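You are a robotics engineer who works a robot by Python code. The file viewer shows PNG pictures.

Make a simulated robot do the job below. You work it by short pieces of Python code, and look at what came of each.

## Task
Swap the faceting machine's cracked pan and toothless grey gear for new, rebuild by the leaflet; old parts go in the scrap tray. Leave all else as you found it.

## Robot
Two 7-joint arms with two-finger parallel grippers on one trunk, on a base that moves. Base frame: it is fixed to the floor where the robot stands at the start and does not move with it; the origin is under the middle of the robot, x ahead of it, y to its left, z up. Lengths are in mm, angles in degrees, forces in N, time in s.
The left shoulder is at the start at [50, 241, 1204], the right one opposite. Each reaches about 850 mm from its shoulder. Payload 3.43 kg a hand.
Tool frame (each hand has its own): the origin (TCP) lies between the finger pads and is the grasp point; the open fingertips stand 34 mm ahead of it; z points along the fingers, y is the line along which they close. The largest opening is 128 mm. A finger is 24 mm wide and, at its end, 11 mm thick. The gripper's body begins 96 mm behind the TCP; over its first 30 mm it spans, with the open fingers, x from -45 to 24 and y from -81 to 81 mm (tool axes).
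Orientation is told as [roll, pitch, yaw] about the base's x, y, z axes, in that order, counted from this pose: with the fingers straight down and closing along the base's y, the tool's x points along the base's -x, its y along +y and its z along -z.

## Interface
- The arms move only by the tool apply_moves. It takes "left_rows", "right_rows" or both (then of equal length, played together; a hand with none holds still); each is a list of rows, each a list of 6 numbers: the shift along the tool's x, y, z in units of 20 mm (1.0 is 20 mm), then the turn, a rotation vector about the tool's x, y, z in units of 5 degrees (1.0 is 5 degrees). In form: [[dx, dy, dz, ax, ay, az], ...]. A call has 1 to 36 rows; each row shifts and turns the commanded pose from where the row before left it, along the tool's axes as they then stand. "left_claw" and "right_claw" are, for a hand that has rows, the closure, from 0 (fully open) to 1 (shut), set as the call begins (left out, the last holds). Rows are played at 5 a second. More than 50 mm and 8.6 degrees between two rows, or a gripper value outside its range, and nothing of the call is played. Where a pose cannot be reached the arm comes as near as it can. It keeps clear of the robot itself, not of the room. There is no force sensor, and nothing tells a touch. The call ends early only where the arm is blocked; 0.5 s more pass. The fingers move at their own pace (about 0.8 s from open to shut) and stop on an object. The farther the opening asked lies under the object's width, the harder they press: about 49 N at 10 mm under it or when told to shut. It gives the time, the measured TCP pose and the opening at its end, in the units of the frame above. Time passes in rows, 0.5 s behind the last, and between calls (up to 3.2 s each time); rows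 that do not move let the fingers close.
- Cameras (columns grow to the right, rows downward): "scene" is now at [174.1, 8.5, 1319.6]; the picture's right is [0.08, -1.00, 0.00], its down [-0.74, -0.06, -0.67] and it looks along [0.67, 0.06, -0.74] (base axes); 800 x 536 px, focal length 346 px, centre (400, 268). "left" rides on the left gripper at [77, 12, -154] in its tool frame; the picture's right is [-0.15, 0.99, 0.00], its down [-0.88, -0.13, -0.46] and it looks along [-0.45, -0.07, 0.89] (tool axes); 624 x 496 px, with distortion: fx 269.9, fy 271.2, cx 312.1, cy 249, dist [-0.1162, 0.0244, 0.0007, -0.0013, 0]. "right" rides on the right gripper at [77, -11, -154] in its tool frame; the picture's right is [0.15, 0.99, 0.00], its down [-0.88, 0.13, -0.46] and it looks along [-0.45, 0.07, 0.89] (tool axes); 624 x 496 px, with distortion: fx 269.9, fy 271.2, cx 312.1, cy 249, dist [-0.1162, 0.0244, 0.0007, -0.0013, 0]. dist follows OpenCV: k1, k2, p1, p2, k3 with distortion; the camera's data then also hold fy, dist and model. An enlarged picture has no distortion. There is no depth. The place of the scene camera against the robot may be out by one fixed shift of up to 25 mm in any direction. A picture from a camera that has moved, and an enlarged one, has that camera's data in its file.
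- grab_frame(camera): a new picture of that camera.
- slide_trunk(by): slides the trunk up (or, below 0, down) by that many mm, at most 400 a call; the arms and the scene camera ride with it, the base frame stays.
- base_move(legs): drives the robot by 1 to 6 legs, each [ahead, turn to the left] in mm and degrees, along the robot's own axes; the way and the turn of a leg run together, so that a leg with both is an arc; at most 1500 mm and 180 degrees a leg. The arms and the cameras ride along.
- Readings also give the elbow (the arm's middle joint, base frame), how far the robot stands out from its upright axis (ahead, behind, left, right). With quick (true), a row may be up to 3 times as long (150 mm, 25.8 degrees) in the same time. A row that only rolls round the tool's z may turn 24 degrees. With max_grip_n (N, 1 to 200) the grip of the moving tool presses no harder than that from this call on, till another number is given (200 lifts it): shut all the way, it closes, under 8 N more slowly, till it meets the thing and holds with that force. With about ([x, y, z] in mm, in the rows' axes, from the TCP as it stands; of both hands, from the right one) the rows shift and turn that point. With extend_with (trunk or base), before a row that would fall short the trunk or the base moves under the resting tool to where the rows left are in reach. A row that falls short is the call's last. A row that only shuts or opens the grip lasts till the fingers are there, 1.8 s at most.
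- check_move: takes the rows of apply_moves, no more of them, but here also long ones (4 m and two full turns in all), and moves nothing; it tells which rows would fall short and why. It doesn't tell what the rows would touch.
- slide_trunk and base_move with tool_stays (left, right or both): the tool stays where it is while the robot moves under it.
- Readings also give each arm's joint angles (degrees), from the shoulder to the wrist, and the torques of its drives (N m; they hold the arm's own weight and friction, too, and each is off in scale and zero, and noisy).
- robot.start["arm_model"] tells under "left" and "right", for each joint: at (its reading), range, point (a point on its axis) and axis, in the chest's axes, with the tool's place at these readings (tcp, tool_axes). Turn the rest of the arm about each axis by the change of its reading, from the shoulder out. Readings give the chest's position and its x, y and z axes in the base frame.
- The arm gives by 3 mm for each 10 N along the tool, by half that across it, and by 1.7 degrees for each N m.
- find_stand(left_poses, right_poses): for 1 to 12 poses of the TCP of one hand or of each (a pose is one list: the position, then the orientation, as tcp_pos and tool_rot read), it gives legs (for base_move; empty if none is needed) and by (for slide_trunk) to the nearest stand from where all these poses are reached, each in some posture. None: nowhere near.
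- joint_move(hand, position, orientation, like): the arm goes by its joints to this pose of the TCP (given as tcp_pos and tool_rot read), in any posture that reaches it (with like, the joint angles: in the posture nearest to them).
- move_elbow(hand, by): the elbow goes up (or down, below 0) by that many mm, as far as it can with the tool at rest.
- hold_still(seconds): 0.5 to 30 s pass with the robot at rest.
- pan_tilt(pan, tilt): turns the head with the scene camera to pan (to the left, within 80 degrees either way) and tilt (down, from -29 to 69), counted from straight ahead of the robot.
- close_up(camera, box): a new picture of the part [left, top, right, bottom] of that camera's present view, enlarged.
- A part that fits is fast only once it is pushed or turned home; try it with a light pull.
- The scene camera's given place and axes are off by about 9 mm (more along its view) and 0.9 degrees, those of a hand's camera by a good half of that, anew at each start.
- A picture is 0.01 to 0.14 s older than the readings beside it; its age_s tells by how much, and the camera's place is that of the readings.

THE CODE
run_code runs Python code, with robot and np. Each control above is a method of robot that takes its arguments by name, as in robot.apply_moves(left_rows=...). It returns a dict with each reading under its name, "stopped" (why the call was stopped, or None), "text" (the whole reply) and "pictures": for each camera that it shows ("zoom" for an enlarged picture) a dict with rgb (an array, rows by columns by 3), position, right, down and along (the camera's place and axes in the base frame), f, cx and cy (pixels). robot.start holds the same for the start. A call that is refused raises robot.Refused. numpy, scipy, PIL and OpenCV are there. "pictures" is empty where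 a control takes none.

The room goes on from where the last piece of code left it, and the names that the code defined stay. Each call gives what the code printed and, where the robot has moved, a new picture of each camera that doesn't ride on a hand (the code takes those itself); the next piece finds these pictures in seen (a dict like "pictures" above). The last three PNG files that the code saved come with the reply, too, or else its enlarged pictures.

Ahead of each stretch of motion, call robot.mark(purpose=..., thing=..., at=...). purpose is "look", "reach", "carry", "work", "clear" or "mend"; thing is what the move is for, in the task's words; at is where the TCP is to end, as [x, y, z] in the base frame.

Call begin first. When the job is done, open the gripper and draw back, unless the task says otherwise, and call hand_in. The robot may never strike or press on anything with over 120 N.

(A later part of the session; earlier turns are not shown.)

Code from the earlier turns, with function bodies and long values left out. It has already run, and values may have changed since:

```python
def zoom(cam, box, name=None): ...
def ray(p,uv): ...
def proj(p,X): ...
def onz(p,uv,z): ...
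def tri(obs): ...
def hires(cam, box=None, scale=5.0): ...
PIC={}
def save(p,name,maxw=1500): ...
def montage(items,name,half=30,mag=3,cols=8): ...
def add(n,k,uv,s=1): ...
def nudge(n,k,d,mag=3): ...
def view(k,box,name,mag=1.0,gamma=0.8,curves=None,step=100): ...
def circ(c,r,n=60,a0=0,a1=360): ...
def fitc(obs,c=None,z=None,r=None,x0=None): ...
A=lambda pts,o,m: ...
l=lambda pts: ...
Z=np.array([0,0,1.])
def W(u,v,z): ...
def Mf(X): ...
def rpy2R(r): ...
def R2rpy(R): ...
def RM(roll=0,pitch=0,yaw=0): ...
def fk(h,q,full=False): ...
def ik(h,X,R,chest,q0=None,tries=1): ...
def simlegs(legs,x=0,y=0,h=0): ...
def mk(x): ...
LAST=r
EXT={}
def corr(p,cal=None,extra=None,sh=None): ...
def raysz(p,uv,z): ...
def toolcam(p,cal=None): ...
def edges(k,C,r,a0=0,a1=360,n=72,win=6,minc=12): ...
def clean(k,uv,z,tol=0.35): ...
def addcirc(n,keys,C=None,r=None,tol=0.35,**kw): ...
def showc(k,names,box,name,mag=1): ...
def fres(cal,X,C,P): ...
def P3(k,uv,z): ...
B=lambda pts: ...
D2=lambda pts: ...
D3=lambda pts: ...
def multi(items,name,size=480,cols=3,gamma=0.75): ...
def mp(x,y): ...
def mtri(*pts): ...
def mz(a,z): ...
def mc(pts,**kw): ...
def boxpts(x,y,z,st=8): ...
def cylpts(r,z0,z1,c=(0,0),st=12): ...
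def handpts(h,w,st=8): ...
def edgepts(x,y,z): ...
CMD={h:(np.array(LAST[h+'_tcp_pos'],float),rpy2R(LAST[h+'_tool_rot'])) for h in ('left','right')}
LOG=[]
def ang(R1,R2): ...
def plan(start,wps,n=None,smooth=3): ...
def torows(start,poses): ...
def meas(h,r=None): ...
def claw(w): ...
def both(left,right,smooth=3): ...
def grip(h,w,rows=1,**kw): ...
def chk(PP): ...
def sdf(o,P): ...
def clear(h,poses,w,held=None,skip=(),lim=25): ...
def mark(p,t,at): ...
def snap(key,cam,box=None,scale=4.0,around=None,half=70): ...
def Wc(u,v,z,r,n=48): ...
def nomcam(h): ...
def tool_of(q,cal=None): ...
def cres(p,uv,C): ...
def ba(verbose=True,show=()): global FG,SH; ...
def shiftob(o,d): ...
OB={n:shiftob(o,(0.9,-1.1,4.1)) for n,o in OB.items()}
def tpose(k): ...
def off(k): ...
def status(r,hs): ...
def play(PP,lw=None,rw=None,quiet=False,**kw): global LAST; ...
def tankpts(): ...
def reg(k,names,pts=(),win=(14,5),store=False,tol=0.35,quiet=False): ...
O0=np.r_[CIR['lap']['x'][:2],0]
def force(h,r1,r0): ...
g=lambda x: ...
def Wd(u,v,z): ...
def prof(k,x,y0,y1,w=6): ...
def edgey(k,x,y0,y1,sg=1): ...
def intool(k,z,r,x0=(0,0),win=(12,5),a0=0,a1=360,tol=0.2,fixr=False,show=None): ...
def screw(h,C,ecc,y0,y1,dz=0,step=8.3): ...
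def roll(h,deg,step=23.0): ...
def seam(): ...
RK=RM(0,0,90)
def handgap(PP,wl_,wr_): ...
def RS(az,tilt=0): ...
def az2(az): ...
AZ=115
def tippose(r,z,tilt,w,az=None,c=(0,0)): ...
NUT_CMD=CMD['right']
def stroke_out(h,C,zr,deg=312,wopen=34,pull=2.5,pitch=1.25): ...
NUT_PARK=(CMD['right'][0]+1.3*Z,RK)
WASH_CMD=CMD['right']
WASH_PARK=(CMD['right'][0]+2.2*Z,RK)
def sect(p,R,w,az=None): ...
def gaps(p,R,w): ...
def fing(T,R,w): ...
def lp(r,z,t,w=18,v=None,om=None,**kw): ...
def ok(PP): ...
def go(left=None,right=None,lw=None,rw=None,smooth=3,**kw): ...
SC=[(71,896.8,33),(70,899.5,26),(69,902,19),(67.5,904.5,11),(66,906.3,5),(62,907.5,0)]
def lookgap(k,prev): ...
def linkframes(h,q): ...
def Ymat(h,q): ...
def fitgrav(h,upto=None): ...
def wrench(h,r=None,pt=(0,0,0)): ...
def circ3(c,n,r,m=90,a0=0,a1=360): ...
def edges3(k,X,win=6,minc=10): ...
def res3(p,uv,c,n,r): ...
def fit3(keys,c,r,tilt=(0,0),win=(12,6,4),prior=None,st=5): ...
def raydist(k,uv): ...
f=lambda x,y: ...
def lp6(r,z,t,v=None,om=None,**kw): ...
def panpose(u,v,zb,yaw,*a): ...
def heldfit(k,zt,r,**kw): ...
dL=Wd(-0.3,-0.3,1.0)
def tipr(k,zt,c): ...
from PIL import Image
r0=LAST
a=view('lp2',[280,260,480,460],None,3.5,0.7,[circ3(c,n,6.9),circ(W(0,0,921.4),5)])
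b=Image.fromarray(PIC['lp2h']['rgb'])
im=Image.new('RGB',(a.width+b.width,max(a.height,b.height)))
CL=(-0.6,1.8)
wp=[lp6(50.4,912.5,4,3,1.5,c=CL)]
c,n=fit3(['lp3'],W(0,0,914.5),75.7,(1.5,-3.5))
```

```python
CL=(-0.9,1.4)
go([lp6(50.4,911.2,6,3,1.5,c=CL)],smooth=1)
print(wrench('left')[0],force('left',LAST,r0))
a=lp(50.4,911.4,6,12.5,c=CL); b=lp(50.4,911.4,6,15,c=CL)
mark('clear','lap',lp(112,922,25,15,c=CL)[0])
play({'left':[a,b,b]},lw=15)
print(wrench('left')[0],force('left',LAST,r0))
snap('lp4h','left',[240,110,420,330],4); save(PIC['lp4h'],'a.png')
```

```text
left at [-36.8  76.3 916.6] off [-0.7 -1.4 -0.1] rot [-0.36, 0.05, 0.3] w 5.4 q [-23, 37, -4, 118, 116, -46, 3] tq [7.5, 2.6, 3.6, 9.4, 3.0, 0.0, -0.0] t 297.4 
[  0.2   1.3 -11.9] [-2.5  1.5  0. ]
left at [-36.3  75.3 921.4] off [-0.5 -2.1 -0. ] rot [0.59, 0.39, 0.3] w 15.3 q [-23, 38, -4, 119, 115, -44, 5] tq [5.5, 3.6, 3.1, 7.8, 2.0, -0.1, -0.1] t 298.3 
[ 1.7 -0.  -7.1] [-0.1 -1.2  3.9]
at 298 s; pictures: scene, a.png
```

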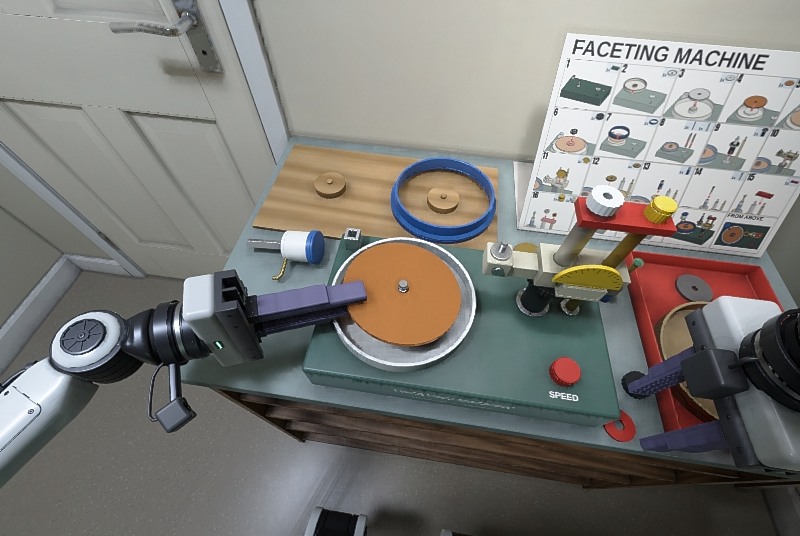

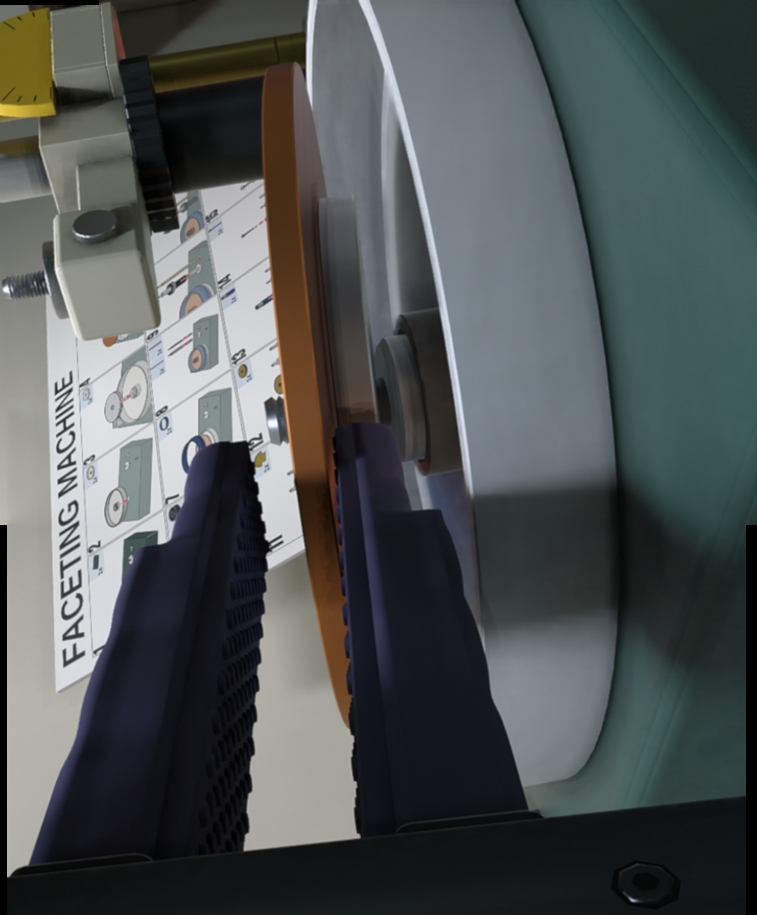

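```python
wp=[lp(60.5,911.8,6,15,5,3,c=CL),lp(65.5,907.2,7.5,15,3.5,3,c=CL),lp(70.5,903.6,16,15,3.5,3.5,c=CL),lp(75.5,901.9,25,15,3.5,3.5,c=CL),lp(82,905.2,25,15,4,c=CL),lp(115,925,22,15,14,c=CL)]
PP=both(wp,None,2); ok(PP)
print([[float(g) for g in gaps(p+dL-Wd(*CL,0),R,15)][1:] for p,R in PP['left']])
play(PP)
print(wrench('left')[0])
snap('lp5','scene',[310,215,540,385]); EXT['lp5']=EXT['lp1'].copy()
c,n=fit3(['lp5'],W(0,0,906.8),75.7,(0,0))
snap('lp5h','left',[200,80,420,330],4); save(PIC['lp5h'],'a.png')
view('lp5',[0,0,920,680],'b.png',1.3,0.8,[circ(W(0,0,906.8),75.7),circ(W(0,0,921.4),5)])
```

```text
[[2.6, 3.0], [5.7, 2.8], [9.0, 4.7], [6.7, 7.3], [5.3, 6.0], [4.7, 5.7], [4.0, 5.3], [3.6, 5.1], [3.1, 4.9], [2.7, 4.7], [2.8, 4.8], [4.6, 5.4], [16.2, 13.1], [29.2, 25.6], [35.7, 32.0]]
left at [-60.5 129.9 943.3] off [ 0.8 -2.1 -0.4] rot [-0.13, 0.05, -0.1] w 15.0 q [-36, 56, 12, 130, 110, -43, 23] tq [4.2, 5.9, 3.2, 3.7, 0.7, 0.3, -0.1] t 302.2 
[0.  0.3 0. ]
centre [  0.2   0.6 906.2] tilt u,v [0.09, -0.03] {'lp5': (90, 0.19)}
at 302 s; pictures: scene, a.png, b.png
```

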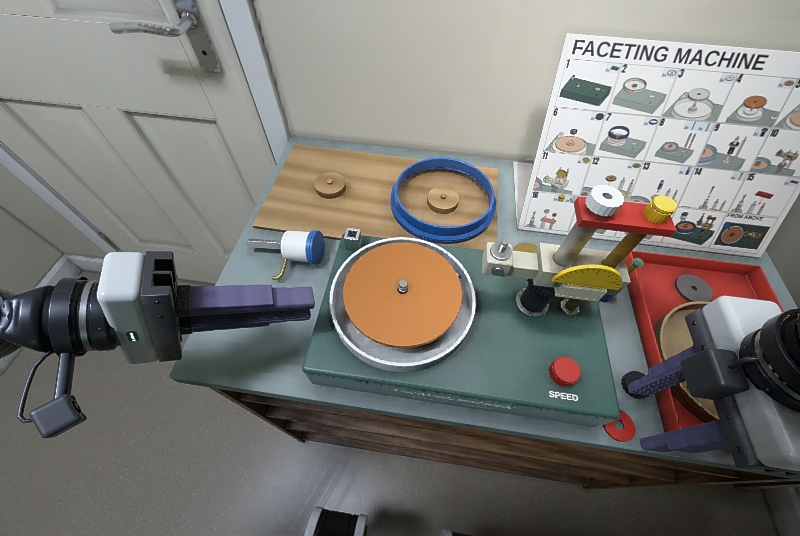

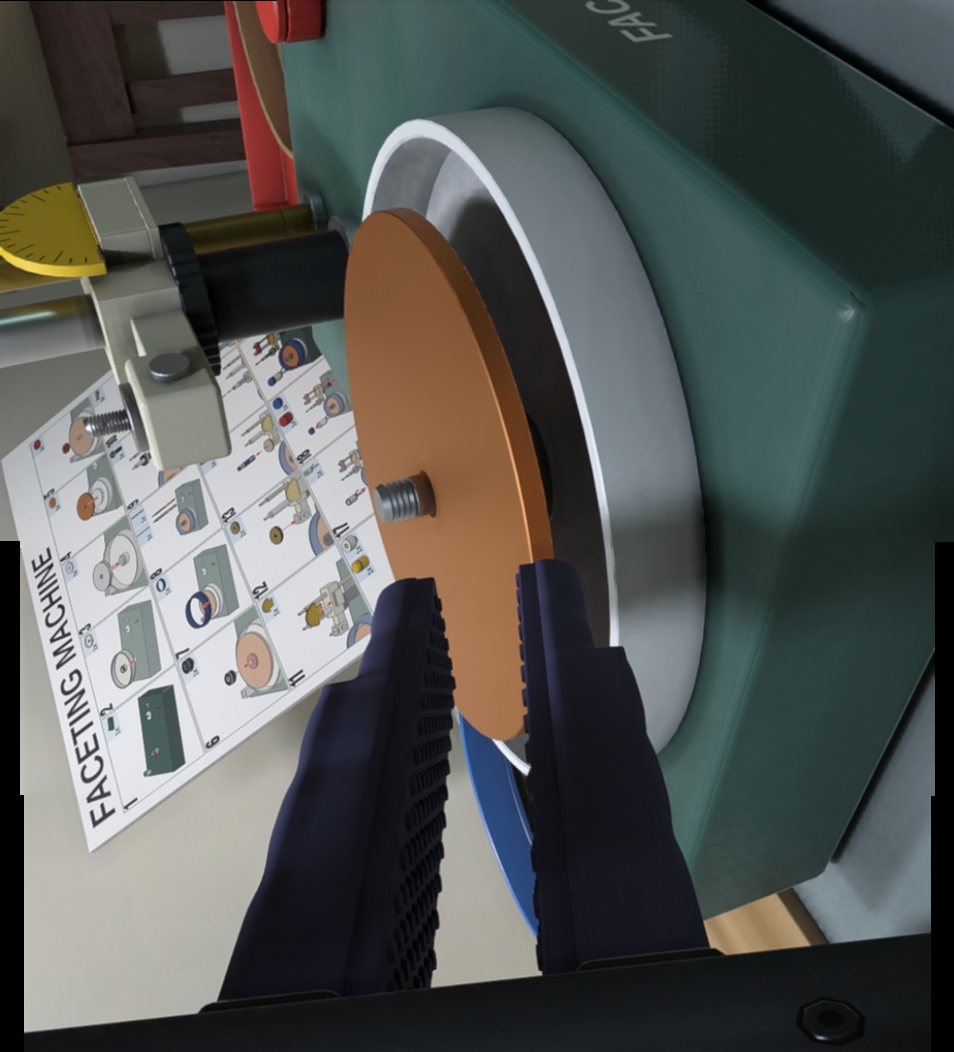

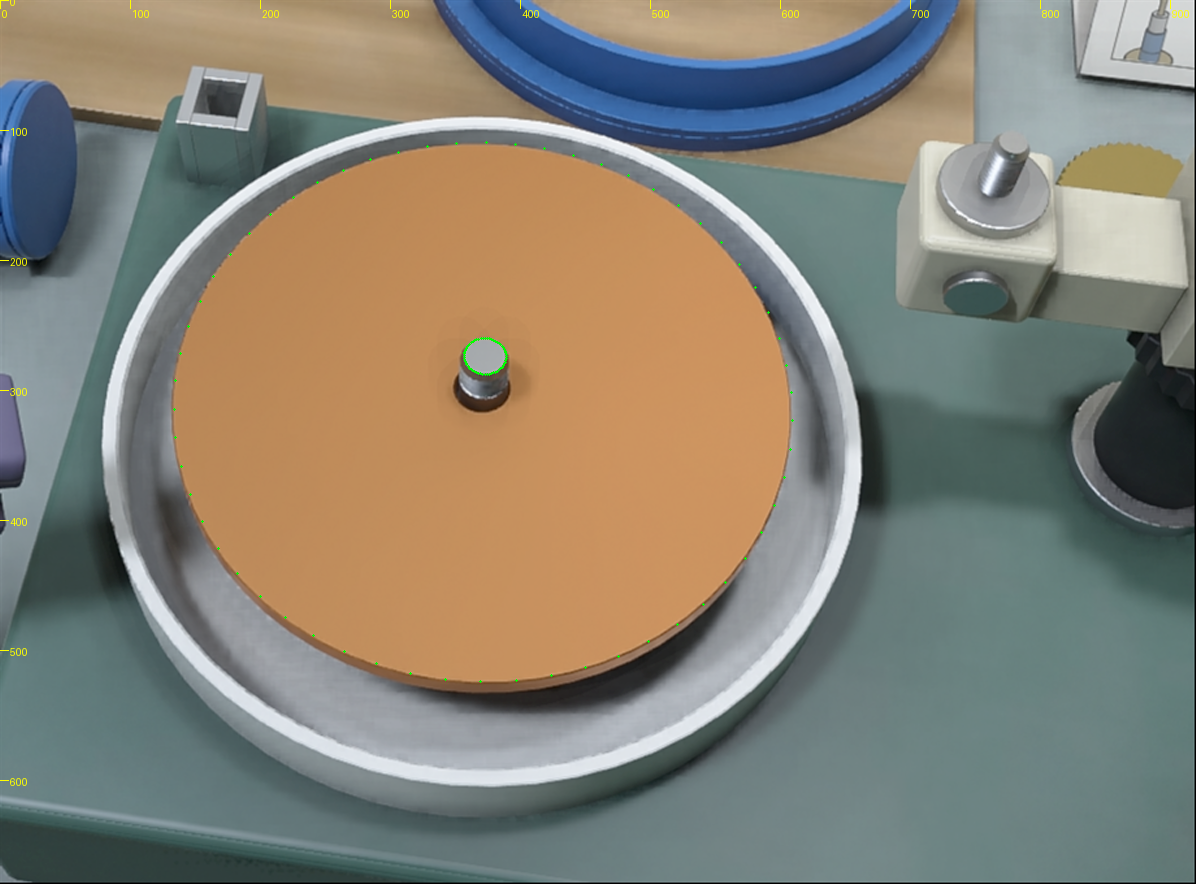

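```python
OB['lap']=('c',(0,0),76,(900.8,906.8))
print(Mf(WASH_PARK[0]),Mf(WASH_CMD[0]),Mf(NUT_PARK[0]),Mf(NUT_CMD[0]),Mf(CMD['right'][0]),Mf(meas('right')[0]),LAST['right_width'],LAST['right_joint angles'])
print(OB['washer'],OB['nut'])
snap('w1','right',around=W(-85,-310,804),half=75)
c,rr,er=fitc([('w1',clean('w1',edges('w1',W(-99,-301,804),20,win=16),804,0.3))],z=804); print(Mf(c),rr,er)
p=PIC['w1']; view('w1',[0,0,p['rgb'].shape[1],p['rgb'].shape[0]],'a.png',1.3,0.7,[circ(c,rr),circ(W(-44.6,-331.6,818.8),17.7)])
for c_,r_ in LOG:
    if 'right' in c_ and np.linalg.norm(c_['right'][0]-WASH_PARK[0])<3: print(r_['time_s'],Mf(c_['right'][0]),Mf(np.array(r_['right_tcp_pos'])),r_['right_width'])
```

```text
[ -98.6 -302.8  836.8] [  1.3  -0.5 943.5] [ -44.2 -332.2  838. ] [  0.8  -0.2 950.1] [ -98.6 -302.8  891.8] [ -98.1 -302.8  889.3] 50.0 [94.4, 67.3, -113.9, 137.7, 76.1, -75.6, -18.3]
('c', (-99, -301), 20, (800, 804)) ('c', (-44.6, -331.6), 18, (800, 819))
[ -99.7 -300.1  804. ] 19.76 0.09
189.2 [ -98.6 -302.8  836.1] [ -98.9 -300.5  835.5] 37.8
189.6 [ -98.6 -302.8  834.6] [ -98.9 -300.5  835.5] 37.8
190.4 [ -98.6 -302.8  836.8] [ -98.1 -302.4  834.2] 48.0
at 302 s; pictures: a.png
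```

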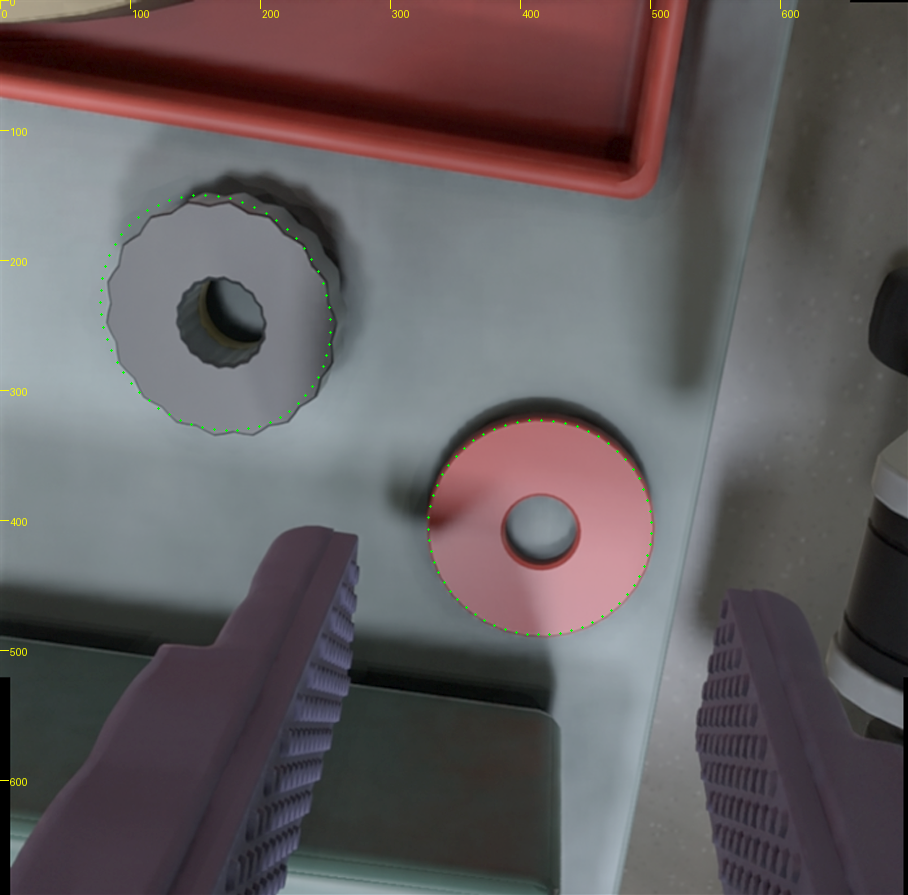

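```python
g=W(-99.0,-301.6,837.0)
mark('reach','washer',g)
go(right=[(g+10*Z,RK,20),(g,RK,5)],smooth=2)
r=grip('right',0)
print(wrench('right')[0])
tgt=WASH_CMD[0]+21*Z
wp=[(g+25*Z,RK,14),(W(-98,-298,915),RK,30),(W(-100,-240,995),RK),(W(-92,-130,1012),RK),(W(-15,-10,988),RK),(tgt+10*Z,RK,16),(tgt,RK,6)]
PP=both(None,wp); ok(PP)
WK=np.array([[20*np.cos(a),20*np.sin(a),z] for a in np.radians(np.arange(0,360,20)) for z in (30.5,34.5)])
clear('right',PP['right'],38,WK,skip=('washer',))
print(handgap(PP,15,38))
```

```text
right at [ -98.4 -301.9  835.4] off [ 0.6 -0.3 -1.6] rot [-0.1, -0.0, 0.2] w 50.0 q [86, 64, -117, 133, 66, -70, -16] tq [7.2, 0.2, 4.9, 2.0, -0.0, -0.0, 0.2] t 303.8 
right at [ -98.4 -301.9  835.3] off [ 0.6 -0.3 -1.7] rot [-0.1, -0.0, 0.2] w 37.8 q [86, 64, -117, 133, 66, -70, -16] tq [7.3, 0.8, 4.9, 2.0, 0.0, -0.0, 0.1] t 305.1 
[ 0.1  0.2 -1.1]
right clearance [(7.5, 'held', 'table', 0), (7.9, 'held', 'base', 3), (8.0, 'fing', 'table', 0), (12.3, 'fing', 'nut', 0), (14.1, 'fing', 'spindle', 19), (14.4, 'body', 'carriage', 2), (14.5, 'held', 'spindle', 19), (15.2, 'body', 'protr', 4), (15.9, 'fing', 'base', 3), (23.2, 'held', 'lap', 19), (23.7, 'fing', 'lap', 19), (24.1, 'held', 'nut', 0)]
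[348, 348, 348, 346, 342, 334, 323, 308, 281, 250, 221, 192, 166, 139, 113, 95, 86, 84, 82, 82]
at 305 s; pictures: scene
```

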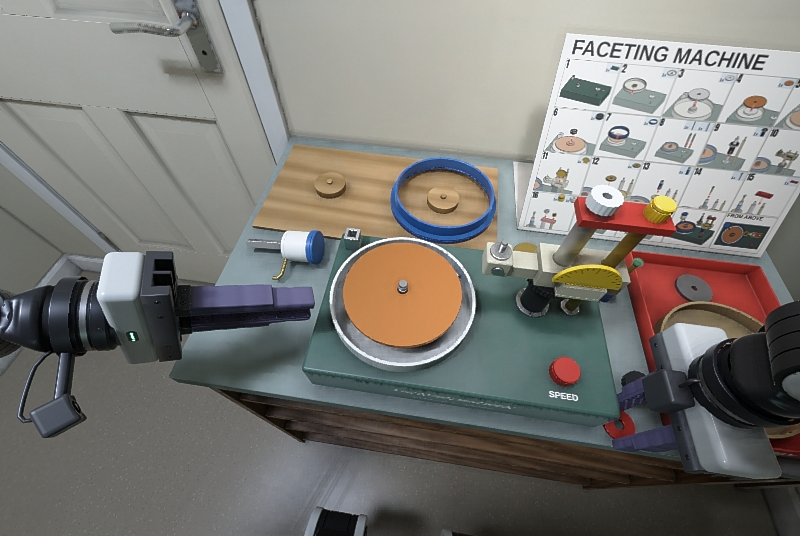

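```python
wp=[(g+25*Z,RK,14),(W(-99,-302,930),RK,30),(W(-102,-240,1000),RK),(W(-92,-130,1012),RK),(W(-15,-10,988),RK),(tgt+10*Z,RK,16),(tgt,RK,6)]
PP=both(None,wp); ok(PP)
clear('right',PP['right'],38,WK,skip=('washer','table'))
mark('carry','washer',tgt)
play(PP)
snap('w2','right',around=W(0,0,920),half=100)
reg('w2',['lap','prim','primi']); off('w2')
cw=heldfit('w2',31.2,20,show='b.png')
snap('w2h','left',[260,160,350,250],6)
p=PIC['w2']; a=view('w2',[0,0,p['rgb'].shape[1],p['rgb'].shape[0]],None,0.8,0.7,[circ(cw,20),circ(W(0,0,921.4),5)]); b=Image.fromarray(PIC['w2h']['rgb'])
im=Image.new('RGB',(a.width+b.width,max(a.height,b.height))); im.paste(a,(0,0)); im.paste(b,(a.width,0)); im.save('a.png')
```

```text
right clearance [(12.3, 'fing', 'nut', 0), (12.5, 'held', 'base', 0), (14.1, 'fing', 'spindle', 20), (14.5, 'held', 'spindle', 20), (15.3, 'body', 'carriage', 0), (18.5, 'fing', 'base', 0), (19.1, 'body', 'protr', 4), (23.2, 'held', 'lap', 20), (23.7, 'fing', 'lap', 20), (24.1, 'held', 'nut', 0)]
chest [195.2, 294.1, 1202.5]
right at [  1.8  -0.4 960.8] off [ 0.5  0.1 -3.7] rot [-0.1, 0.4, 0.2] w 37.8 q [99, 4, -100, 92, 99, -80, -4] tq [12.3, 0.9, 6.7, -1.0, -0.0, 0.0, 0.2] t 309.5 
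w2 ext [-0.69, -1.65, -0.26, 0.02, -0.03, 0.01] {'lap': (60, 1.11), 'prim': (62, 0.5), 'primi': (48, 1.27)}
w2 tool [  0.3  -0.2 961.7] minus cmd [-1.   0.3 -2.8] rot [0.07, 0.31, 0.18]
in tool [-0.8  0.2 31.2] 19.91 0.09 60 -> machine [ -0.1   0.6 930.5]
at 310 s; pictures: scene, b.png, a.png
```

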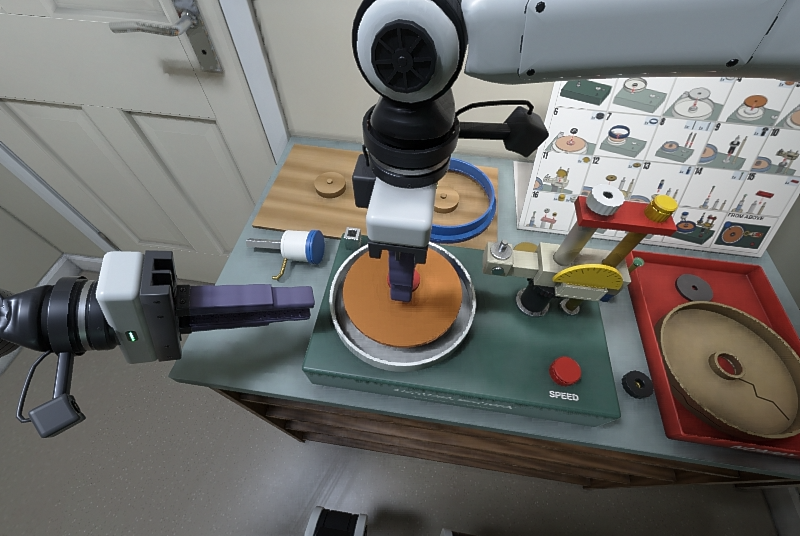

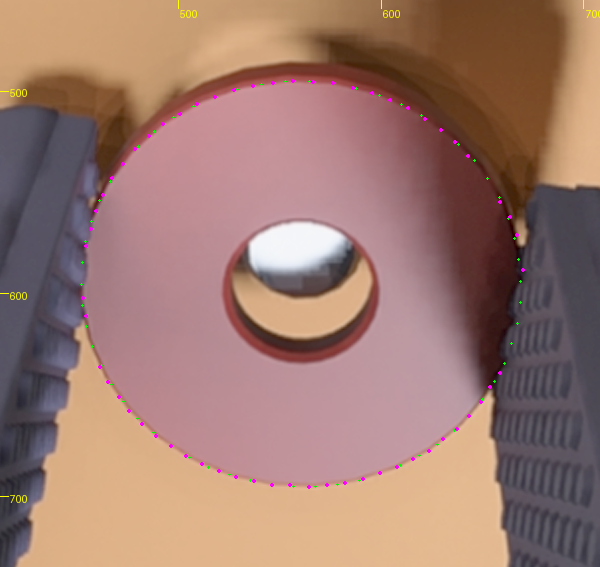

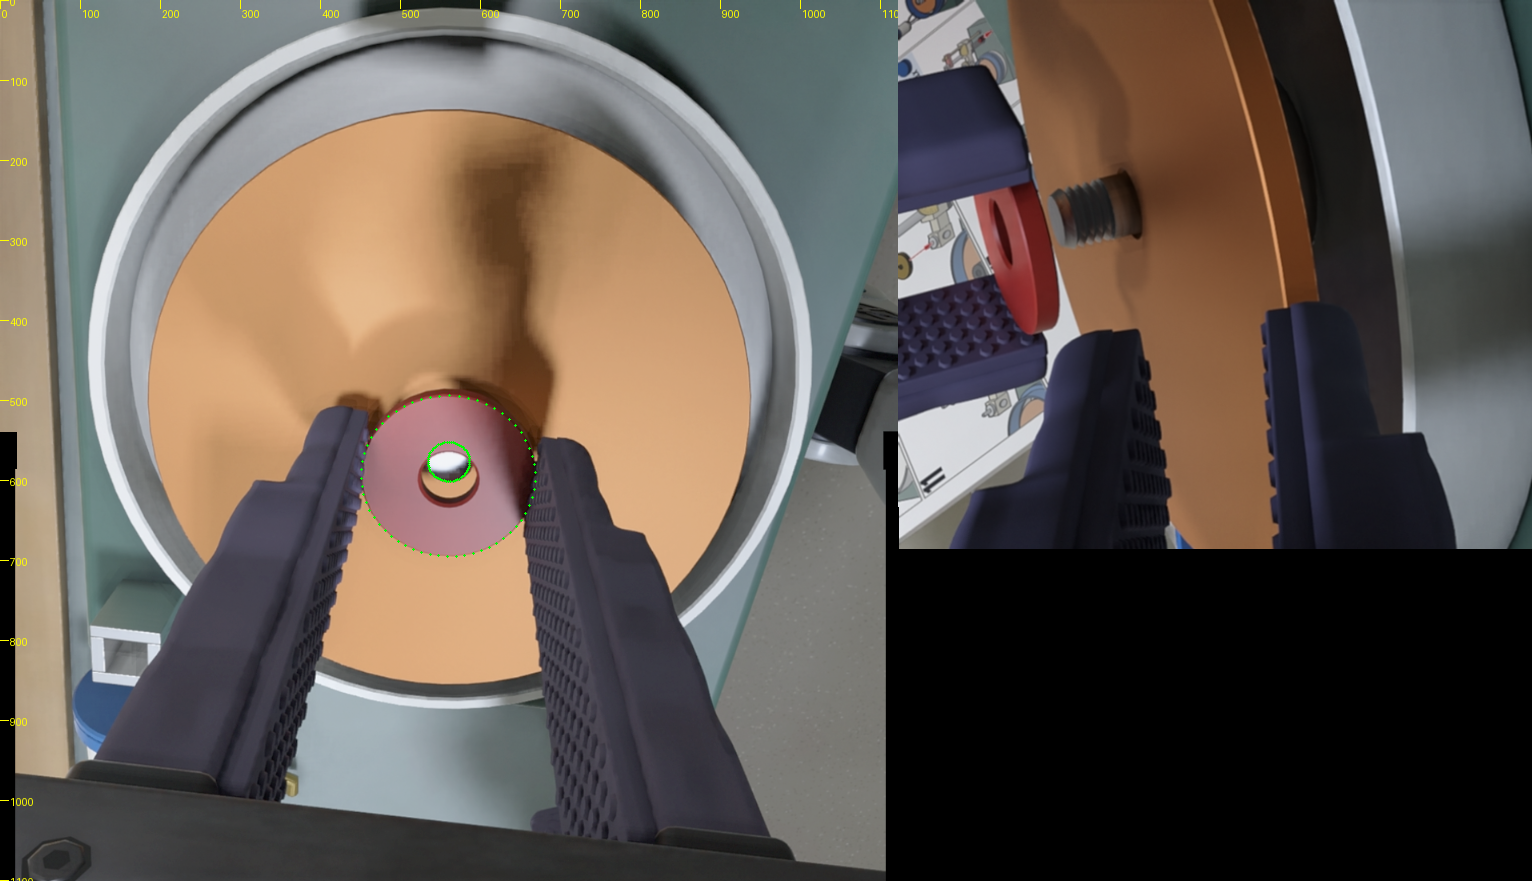

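```python
r0=LAST
p0=CMD['right'][0]+Wd(0.1,-0.4,0)
mark('carry','washer',p0-19.8*Z)
go(right=[(p0-3*Z,RK,3),(p0-16*Z,RK,5),(p0-19.8*Z,RK,2)],smooth=2)
print(force('right',LAST,r0))
snap('w3h','left',[260,160,350,250],6); save(PIC['w3h'],'a.png')
```

```text
chest [195.7, 294.1, 1205.5]
right at [  1.9   1.5 942.1] off [ 0.5  2.4 -2.6] rot [-0.1, 0.4, 0.2] w 37.8 q [97, 4, -103, 91, 97, -78, -4] tq [12.3, 0.8, 6.4, -1.3, 0.0, -0.1, 0.2] t 311.1 
[-0.4  0.   0.7]
at 311 s; pictures: scene, a.png
```

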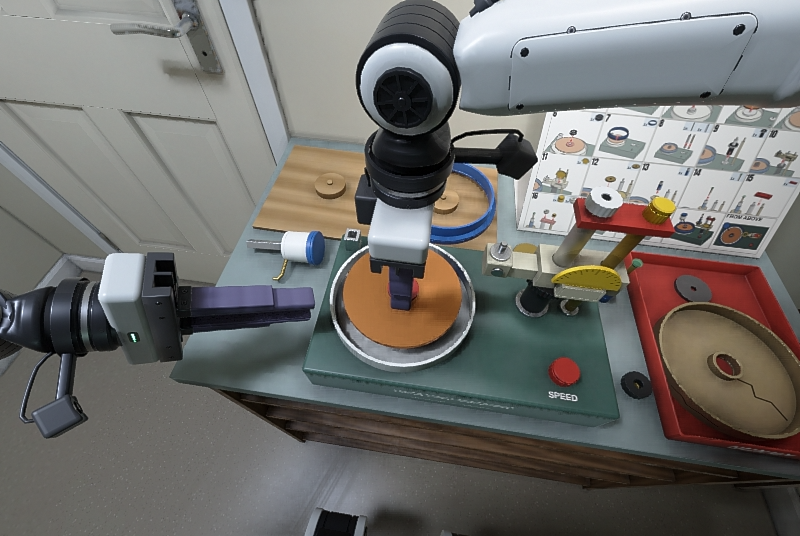

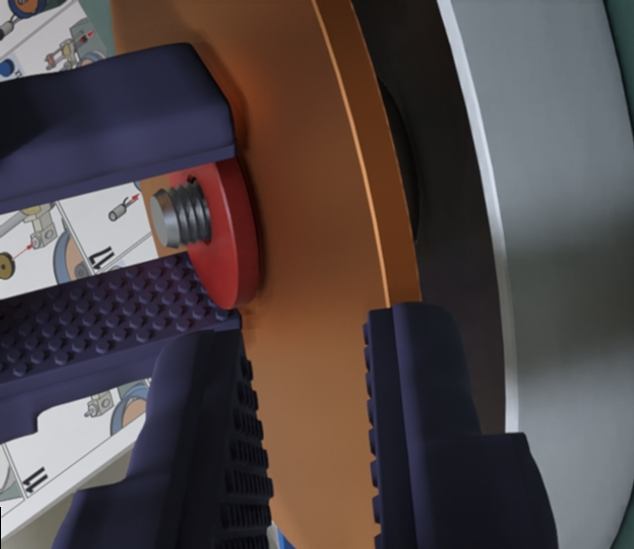

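```python
p0=CMD['right'][0]-0.9*Z
go(right=[(p0,RK,2)],smooth=1,quiet=True)
mark('clear','washer',p0+40*Z)
grip('right',50,quiet=True)
OB['washer']=('c',(0,0),20,(906.8,910.8))
ng=NUT_PARK[0]
wp=[(p0+40*Z,RK,20),(W(-92,-110,1008),RK),(W(-92,-270,1003),RK),(W(-52,-330,935),RK),(ng+42*Z,RK,20)]
PP=both(None,wp); ok(PP)
clear('right',PP['right'],50,skip=('washer','lap'))
```

```text
chest [195.6, 294.1, 1205.5]
chest [195.6, 294.1, 1205.5]
right clearance [(9.8, 'body', 'knobs', 13), (15.5, 'fing', 'platen', 0), (17.1, 'fing', 'spindle', 0), (17.5, 'body', 'bar', 13), (22.3, 'fing', 'pan', 0), (22.5, 'fing', 'trayL', 19), (24.2, 'fing', 'collar', 0)]
at 312 s; pictures: scene
```

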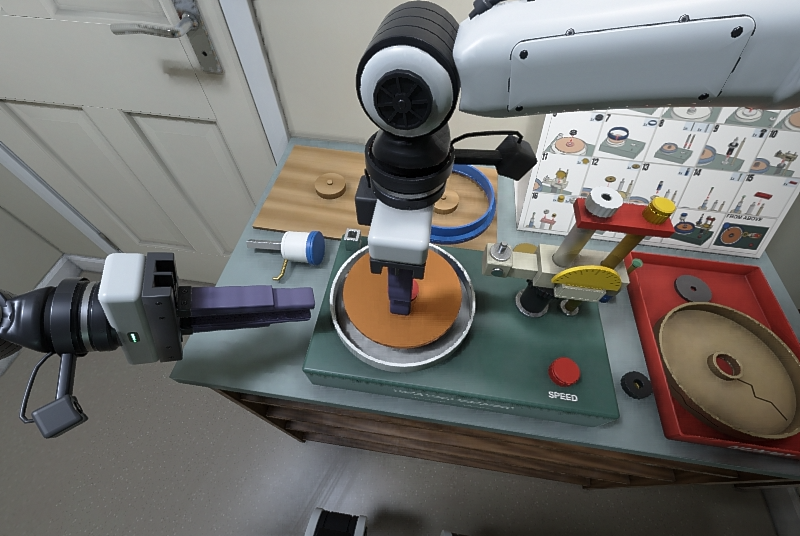

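```python
wp=[(p0+40*Z,RK,20),(W(-100,-110,1005),RK),(W(-104,-255,985),RK),(W(-88,-318,950),RK),(W(-48,-332,905),RK),(ng+42*Z,RK,20)]
PP=both(None,wp); ok(PP)
clear('right',PP['right'],50,skip=('washer','lap'))
mark('reach','nut',ng)
play(PP)
snap('n1','right',around=W(-44.6,-331.6,815),half=60)
c,rr,er=fitc([('n1',clean('n1',edges('n1',W(-45,-331,818.8),17.4,win=14),818.8,0.6))],z=818.8); print(Mf(c),rr,er)
p=PIC['n1']; view('n1',[0,0,p['rgb'].shape[1],p['rgb'].shape[0]],'a.png',1.3,0.7,[circ(c,rr)])
for c_,r_ in LOG:
    if 'right' in c_ and np.linalg.norm(c_['right'][0]-NUT_PARK[0])<3: print(r_['time_s'],Mf(c_['right'][0]),Mf(np.array(r_['right_tcp_pos'])),r_['right_width'])
snap('w4','scene',[370,255,440,320],6); save(PIC['w4'],'b.png')
```

```text
right clearance [(15.6, 'fing', 'platen', 0), (17.1, 'fing', 'spindle', 0), (21.4, 'body', 'bar', 13), (22.4, 'fing', 'pan', 0), (22.5, 'fing', 'trayL', 18), (23.5, 'body', 'knobs', 13), (24.4, 'fing', 'collar', 0)]
chest [194.4, 293.9, 1201.4]
right at [ -43.1 -332.8  877.9] off [ 1.1 -0.6 -2.1] rot [-0.1, 0.5, 0.2] w 50.0 q [94, 67, -114, 125, 80, -73, -31] tq [7.9, -0.8, 5.8, 1.1, -0.1, 0.0, 0.2] t 316.4 
[ -45.5 -331.6  818.8] 17.43 0.31
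174.7 [ -44.2 -332.2  838.7] [ -44.9 -331.4  836.7] 34.1
175.1 [ -44.2 -332.2  836.7] [ -44.6 -331.6  836.3] 34.1
175.8 [ -44.2 -332.2  838. ] [ -44.5 -331.6  836.4] 50.0
at 316 s; pictures: scene, a.png, b.png
```

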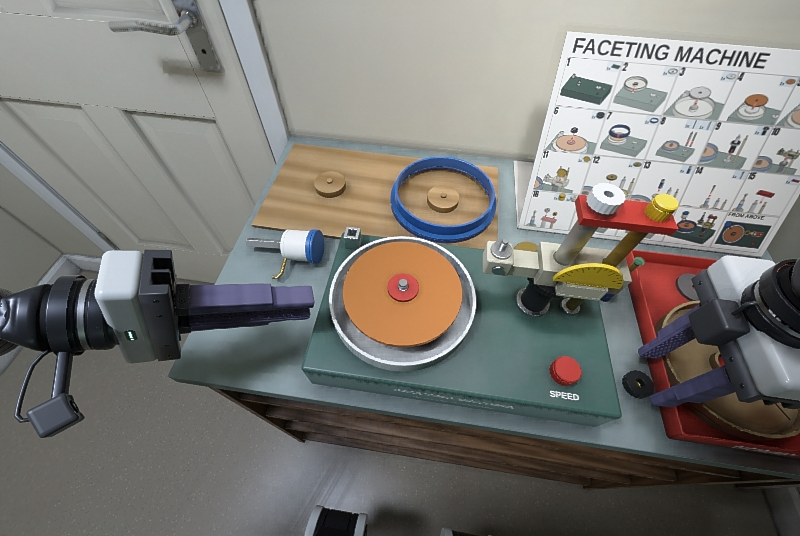

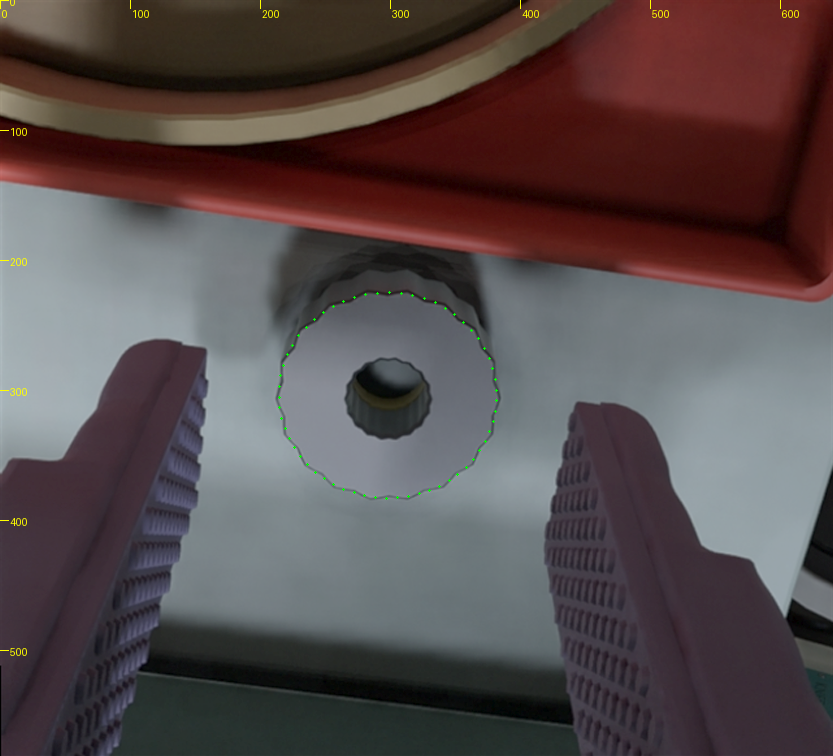

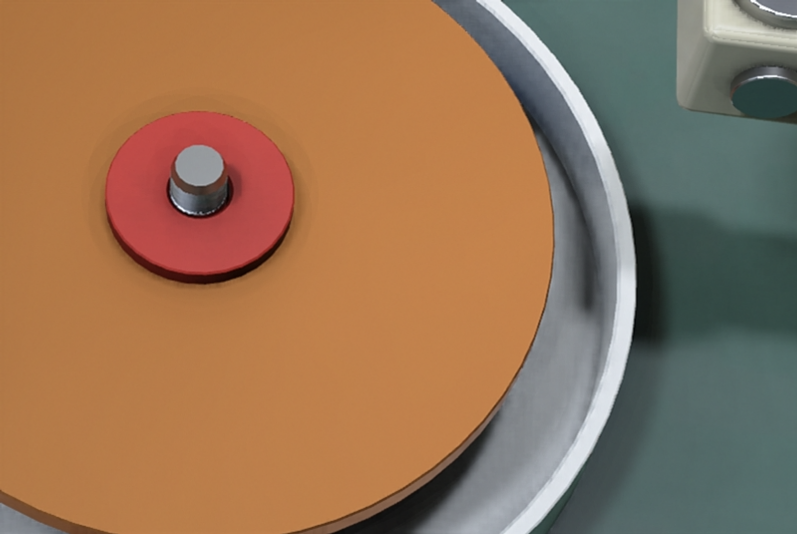

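```python
g=W(-45.2,-331.4,838.3)
go(right=[(g+8*Z,RK,20),(g,RK,5)],smooth=2)
r=grip('right',0)
Ry=lambda y:RM(0,0,y)
tgt=W(0.8,-0.2,968)
wp=[(g+25*Z,RK,14),(W(-50,-332,915),RK,30),(W(-92,-305,985),Ry(98)),(W(-100,-140,1020),Ry(160)),(W(-30,-20,1005),Ry(225)),(tgt+10*Z,Ry(240),16),(tgt,Ry(240),6)]
PP=both(None,wp); ok(PP)
NK=np.array([[18*np.cos(a),18*np.sin(a),z] for a in np.radians(np.arange(0,360,20)) for z in (18,36.5)])
clear('right',PP['right'],34,NK,skip=('nut','table'))
print(handgap(PP,15,34))
for c_,r_ in LOG:
    if 'right' in c_ and np.linalg.norm((c_['right'][0]-NUT_CMD[0])[:2])<4 and r_['time_s']<180: print(r_['time_s'],Mf(c_['right'][0]),Mf(np.array(r_['right_tcp_pos'])),round(r_['right_tool_rot'][2]+7.5),r_['right_width'],r_['right_joint torques'][6],np.round(r_['right_joint angles']).tolist())
```

```text
chest [194.7, 293.8, 1205.1]
right at [ -43.8 -330.3  836.5] off [ 1.4  1.1 -1.8] rot [-0.1, 0.4, 0.2] w 50.0 q [89, 64, -116, 122, 74, -68, -29] tq [8.0, 0.6, 5.3, 1.2, -0.1, -0.0, 0.2] t 317.7 
chest [194.7, 293.8, 1205.1]
right at [ -43.9 -330.3  836.4] off [ 1.3  1.1 -1.9] rot [-0.1, 0.4, 0.2] w 34.2 q [89, 64, -116, 122, 74, -68, -29] tq [8.3, 0.5, 5.6, 0.9, 0.0, -0.1, 0.2] t 318.9 
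right clearance [(10.7, 'held', 'trayL', 1), (14.3, 'held', 'spindle', 32), (15.4, 'fing', 'spindle', 32), (16.7, 'fing', 'trayL', 1), (20.7, 'held', 'washer', 32), (21.2, 'body', 'bar', 6), (22.2, 'body', 'knobs', 6), (23.2, 'fing', 'washer', 32), (24.7, 'held', 'lap', 32)]
[378, 378, 379, 380, 379, 376, 366, 351, 331, 311, 293, 276, 261, 249, 238, 226, 212, 199, 187, 174, 161, 148, 136, 124, 112, 102, 92, 84, 80, 78, 74, 73, 72]
133.9 [ -0.   -0.8 994.6] [ -0.9   0.  990.9] -72 47.6 0.24 [108.0, 3.0, -105.0, 92.0, 109.0, -76.0, 156.0]
135.7 [  0.8  -0.2 950.1] [  0.2  -0.1 947.5] -72 47.6 0.16 [105.0, 2.0, -109.0, 92.0, 105.0, -72.0, 157.0]
137.0 [  0.8  -0.2 950.1] [  0.5   0.6 947.5] -72 34.1 0.16 [105.0, 2.0, -109.0, 92.0, 105.0, -72.0, 157.0]
138.4 [  0.8  -0.2 951.1] [  0.7   0.8 947.6] -42 34.1 0.12 [103.0, 2.0, -107.0, 92.0, 103.0, -73.0, 128.0]
141.7 [  0.8  -0.2 953.6] [  1.1   0.6 948.1] -120 34.1 0.17 [94.0, 4.0, -97.0, 92.0, 93.0, -83.0, -153.0]
142.3 [  0.8  -0.2 951.5] [  1.3   0.8 948.5] -120 46.2 0.21 [94.0, 4.0, -97.0, 92.0, 93.0, -83.0, -153.0]
145.9 [  0.8  -0.2 951.5] [  0.9   0.4 947.7] -72 46.2 0.21 [104.0, 2.0, -109.0, 92.0, 104.0, -72.0, 158.0]
146.9 [  0.8  -0.2 951.5] [  0.7   0.3 948.6] -72 34.1 0.11 [104.0, 2.0, -109.0, 92.0, 104.0, -72.0, 158.0]
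150.6 [  0.8  -0.2 955.2] [  1.6   0.3 949.2] -120 34.1 0.1 [94.0, 5.0, -97.0, 92.0, 94.0, -84.0, -153.0]
151.3 [  0.8  -0.2 952.9] [  1.8   0.4 949.5] -120 46.1 0.15 [94.0, 5.0, -97.0, 92.0, 94.0, -84.0, -153.0]
154.7 [  0.8  -0.2 952.9] [ -0.    0.3 950.9] -72 46.1 0.17 [103.0, 2.0, -108.0, 92.0, 103.0, -73.0, 158.0]
155.7 [  0.8  -0.2 952.9] [  0.7   0.8 951.2] -72 34.3 0.17 [103.0, 2.0, -107.0, 92.0, 103.0, -73.0, 158.0]
159.3 [  0.8  -0.2 956.6] [  1.4   0.5 950.8] -120 34.3 0.1 [93.0, 5.0, -96.0, 92.0, 93.0, -84.0, -153.0]
159.9 [  0.8  -0.2 954.3] [  1.6   0.8 951.1] -120 46.3 0.18 [93.0, 5.0, -96.0, 92.0, 93.0, -84.0, -153.0]
163.6 [  0.8  -0.2 954.3] [  1.7   1.  951.2] -72 46.3 0.16 [102.0, 3.0, -106.0, 92.0, 103.0, -74.0, 158.0]
164.4 [  0.8  -0.2 954.3] [  1.7   1.  951.4] -72 34.1 0.17 [102.0, 3.0, -106.0, 92.0, 102.0, -74.0, 158.0]
168.0 [  0.8  -0.2 958. ] [  0.1   1.9 954.8] -120 34.1 0.16 [93.0, 5.0, -96.0, 92.0, 93.0, -84.0, -152.0]
at 319 s; pictures: scene
```

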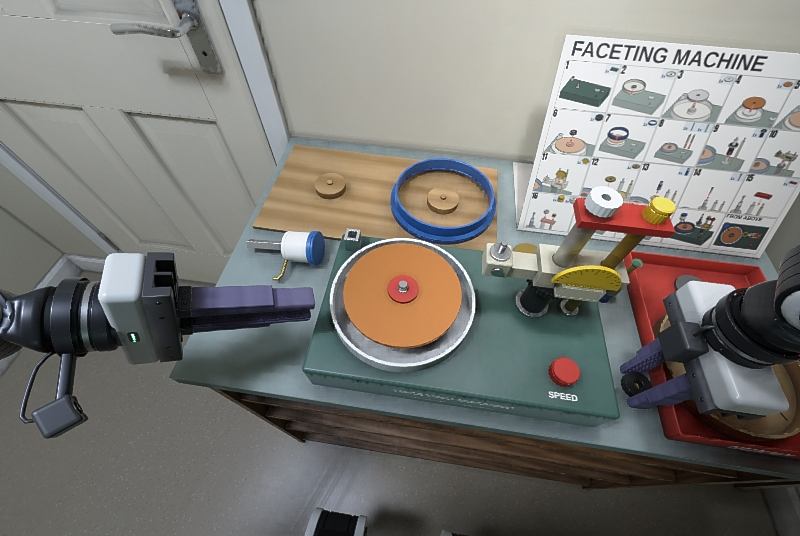

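```python
wp=[(g+25*Z,RK,14),(W(-50,-332,915),RK,30),(W(-92,-305,985),Ry(98)),(W(-100,-140,1020),Ry(152),32,8.2),(W(-30,-20,1005),Ry(215),32,8.2),(tgt+10*Z,Ry(240),16,8.2),(tgt,Ry(240),6)]
PP=both(None,wp); ok(PP)
clear('right',PP['right'],34,NK,skip=('nut','table'))
mark('carry','nut',tgt)
play(PP)
snap('n2','right',around=W(0,0,920),half=100)
reg('n2',['prim','primi']); off('n2')
cw=heldfit('n2',17.7,17.4,tol=0.6,show='b.png')
snap('n2h','left',[260,160,350,250],6)
p=PIC['n2']; a=view('n2',[0,0,p['rgb'].shape[1],p['rgb'].shape[0]],None,0.8,0.7,[circ(cw,17.4),circ(W(0,0,910.8),20),circ(W(0,0,893.8),95)]); b=Image.fromarray(PIC['n2h']['rgb'])
im=Image.new('RGB',(a.width+b.width,max(a.height,b.height))); im.paste(a,(0,0)); im.paste(b,(a.width,0)); im.save('a.png')
```

```text
right clearance [(10.7, 'held', 'trayL', 1), (14.3, 'held', 'spindle', 27), (15.4, 'fing', 'spindle', 27), (16.7, 'fing', 'trayL', 1), (20.3, 'body', 'bar', 6), (20.7, 'held', 'washer', 27), (21.4, 'body', 'knobs', 6), (23.2, 'fing', 'washer', 27), (24.7, 'held', 'lap', 27)]
chest [195.3, 293.9, 1202.1]
right at [  1.6  -0.7 965.8] off [ 0.8 -0.5 -2.2] rot [-0.04, 0.14, 0.2] w 34.2 q [95, 5, -95, 92, 95, -85, -153] tq [12.1, 0.4, 6.9, -0.4, -0.0, 0.0, 0.2] t 324.9 
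n2 ext [0.4, -0.13, 0.33, 0.05, 0.01, 0.0] {'prim': (60, 1.17), 'primi': (52, 1.54)}
n2 tool [ -0.3  -1.9 964.8] minus cmd [-1.1 -1.7 -3.2] rot [-0.16, 0.1, 0.16]
in tool [ 1.3 -0.1 17.7] 17.52 0.24 49 -> machine [  0.2  -0.8 947.1]
at 325 s; pictures: scene, b.png, a.png
```

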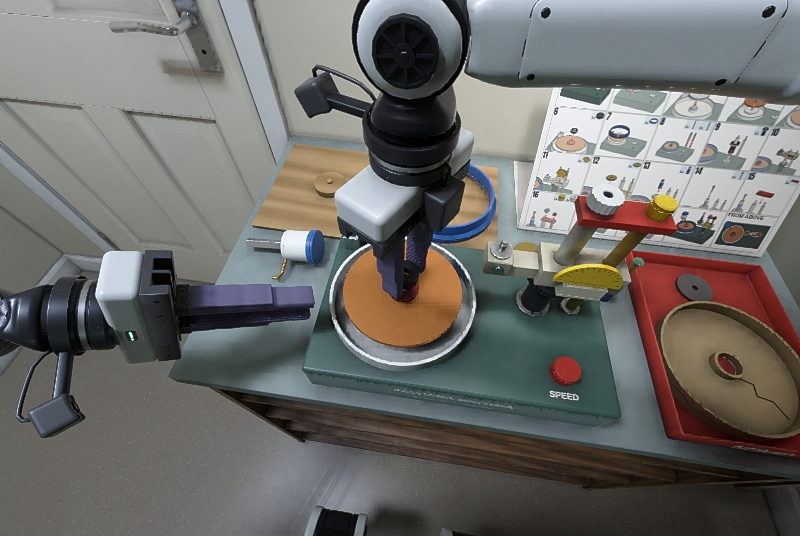

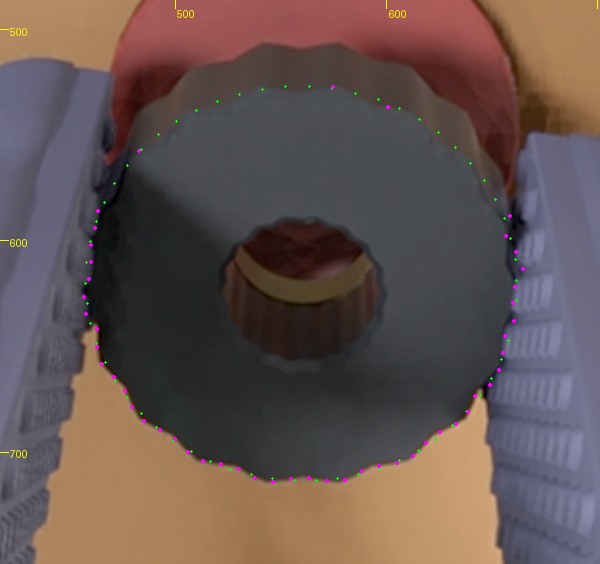

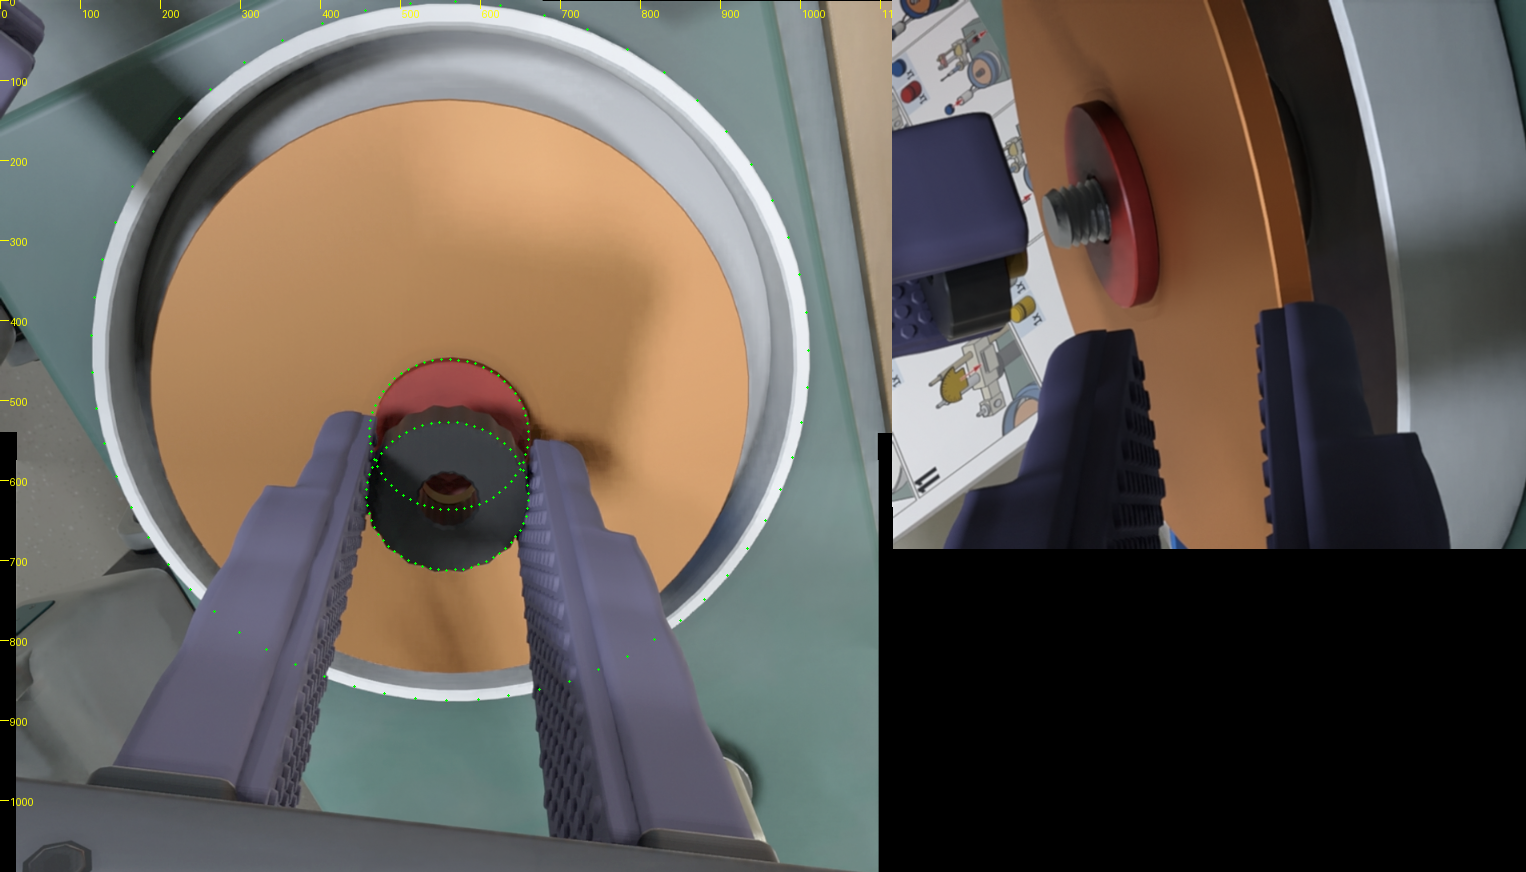

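```python
r0=LAST
p0=CMD['right'][0]+Wd(-0.2,0.5,-6.5)
mark('carry','nut',p0-7*Z)
go(right=[(p0,Ry(240),3)],smooth=2)
snap('n3','right',around=W(0,0,920),half=100)
reg('n3',['prim','primi']); off('n3')
cw=heldfit('n3',17.7,17.4,tol=0.6)
c,rr,er=fitc([('n3',clean('n3',edges('n3',W(0,0,906.8),75.7,win=8),906.8,0.3))],z=906.8); print('lap',Mf(c),rr,er)
print(force('right',LAST,r0),LAST['left_joint angles'],Mf(meas('left')[0]))
snap('n3h','left',[260,160,350,250],6); save(PIC['n3h'],'a.png')
```

```text
chest [195.4, 294.0, 1202.1]
right at [  0.4   0.2 959.1] off [-0.2 -0.1 -2.4] rot [-0.09, 0.05, 0.2] w 34.2 q [94, 5, -96, 92, 94, -84, -153] tq [12.1, 1.2, 6.6, -0.4, -0.0, 0.1, 0.1] t 325.9 
n3 ext [0.57, -0.13, -0.6, 0.07, 0.02, 0.0] {'prim': (60, 1.19), 'primi': (53, 1.59)}
n3 tool [ -0.7  -0.7 959.1] minus cmd [-1.3 -1.  -2.4] rot [-0.12, -0.06, 0.15]
in tool [ 1.3 -0.1 17.7] 17.5 0.24 54 -> machine [ -0.1   0.4 941.4]
lap [  0.2   0.4 906.8] 75.47 0.14
[-0.3  1.1 -0. ] [-35.9, 56.5, 12.2, 130.7, 110.4, -42.1, 23.0] [-60.5 129.9 943.4]
at 326 s; pictures: scene, a.png
```

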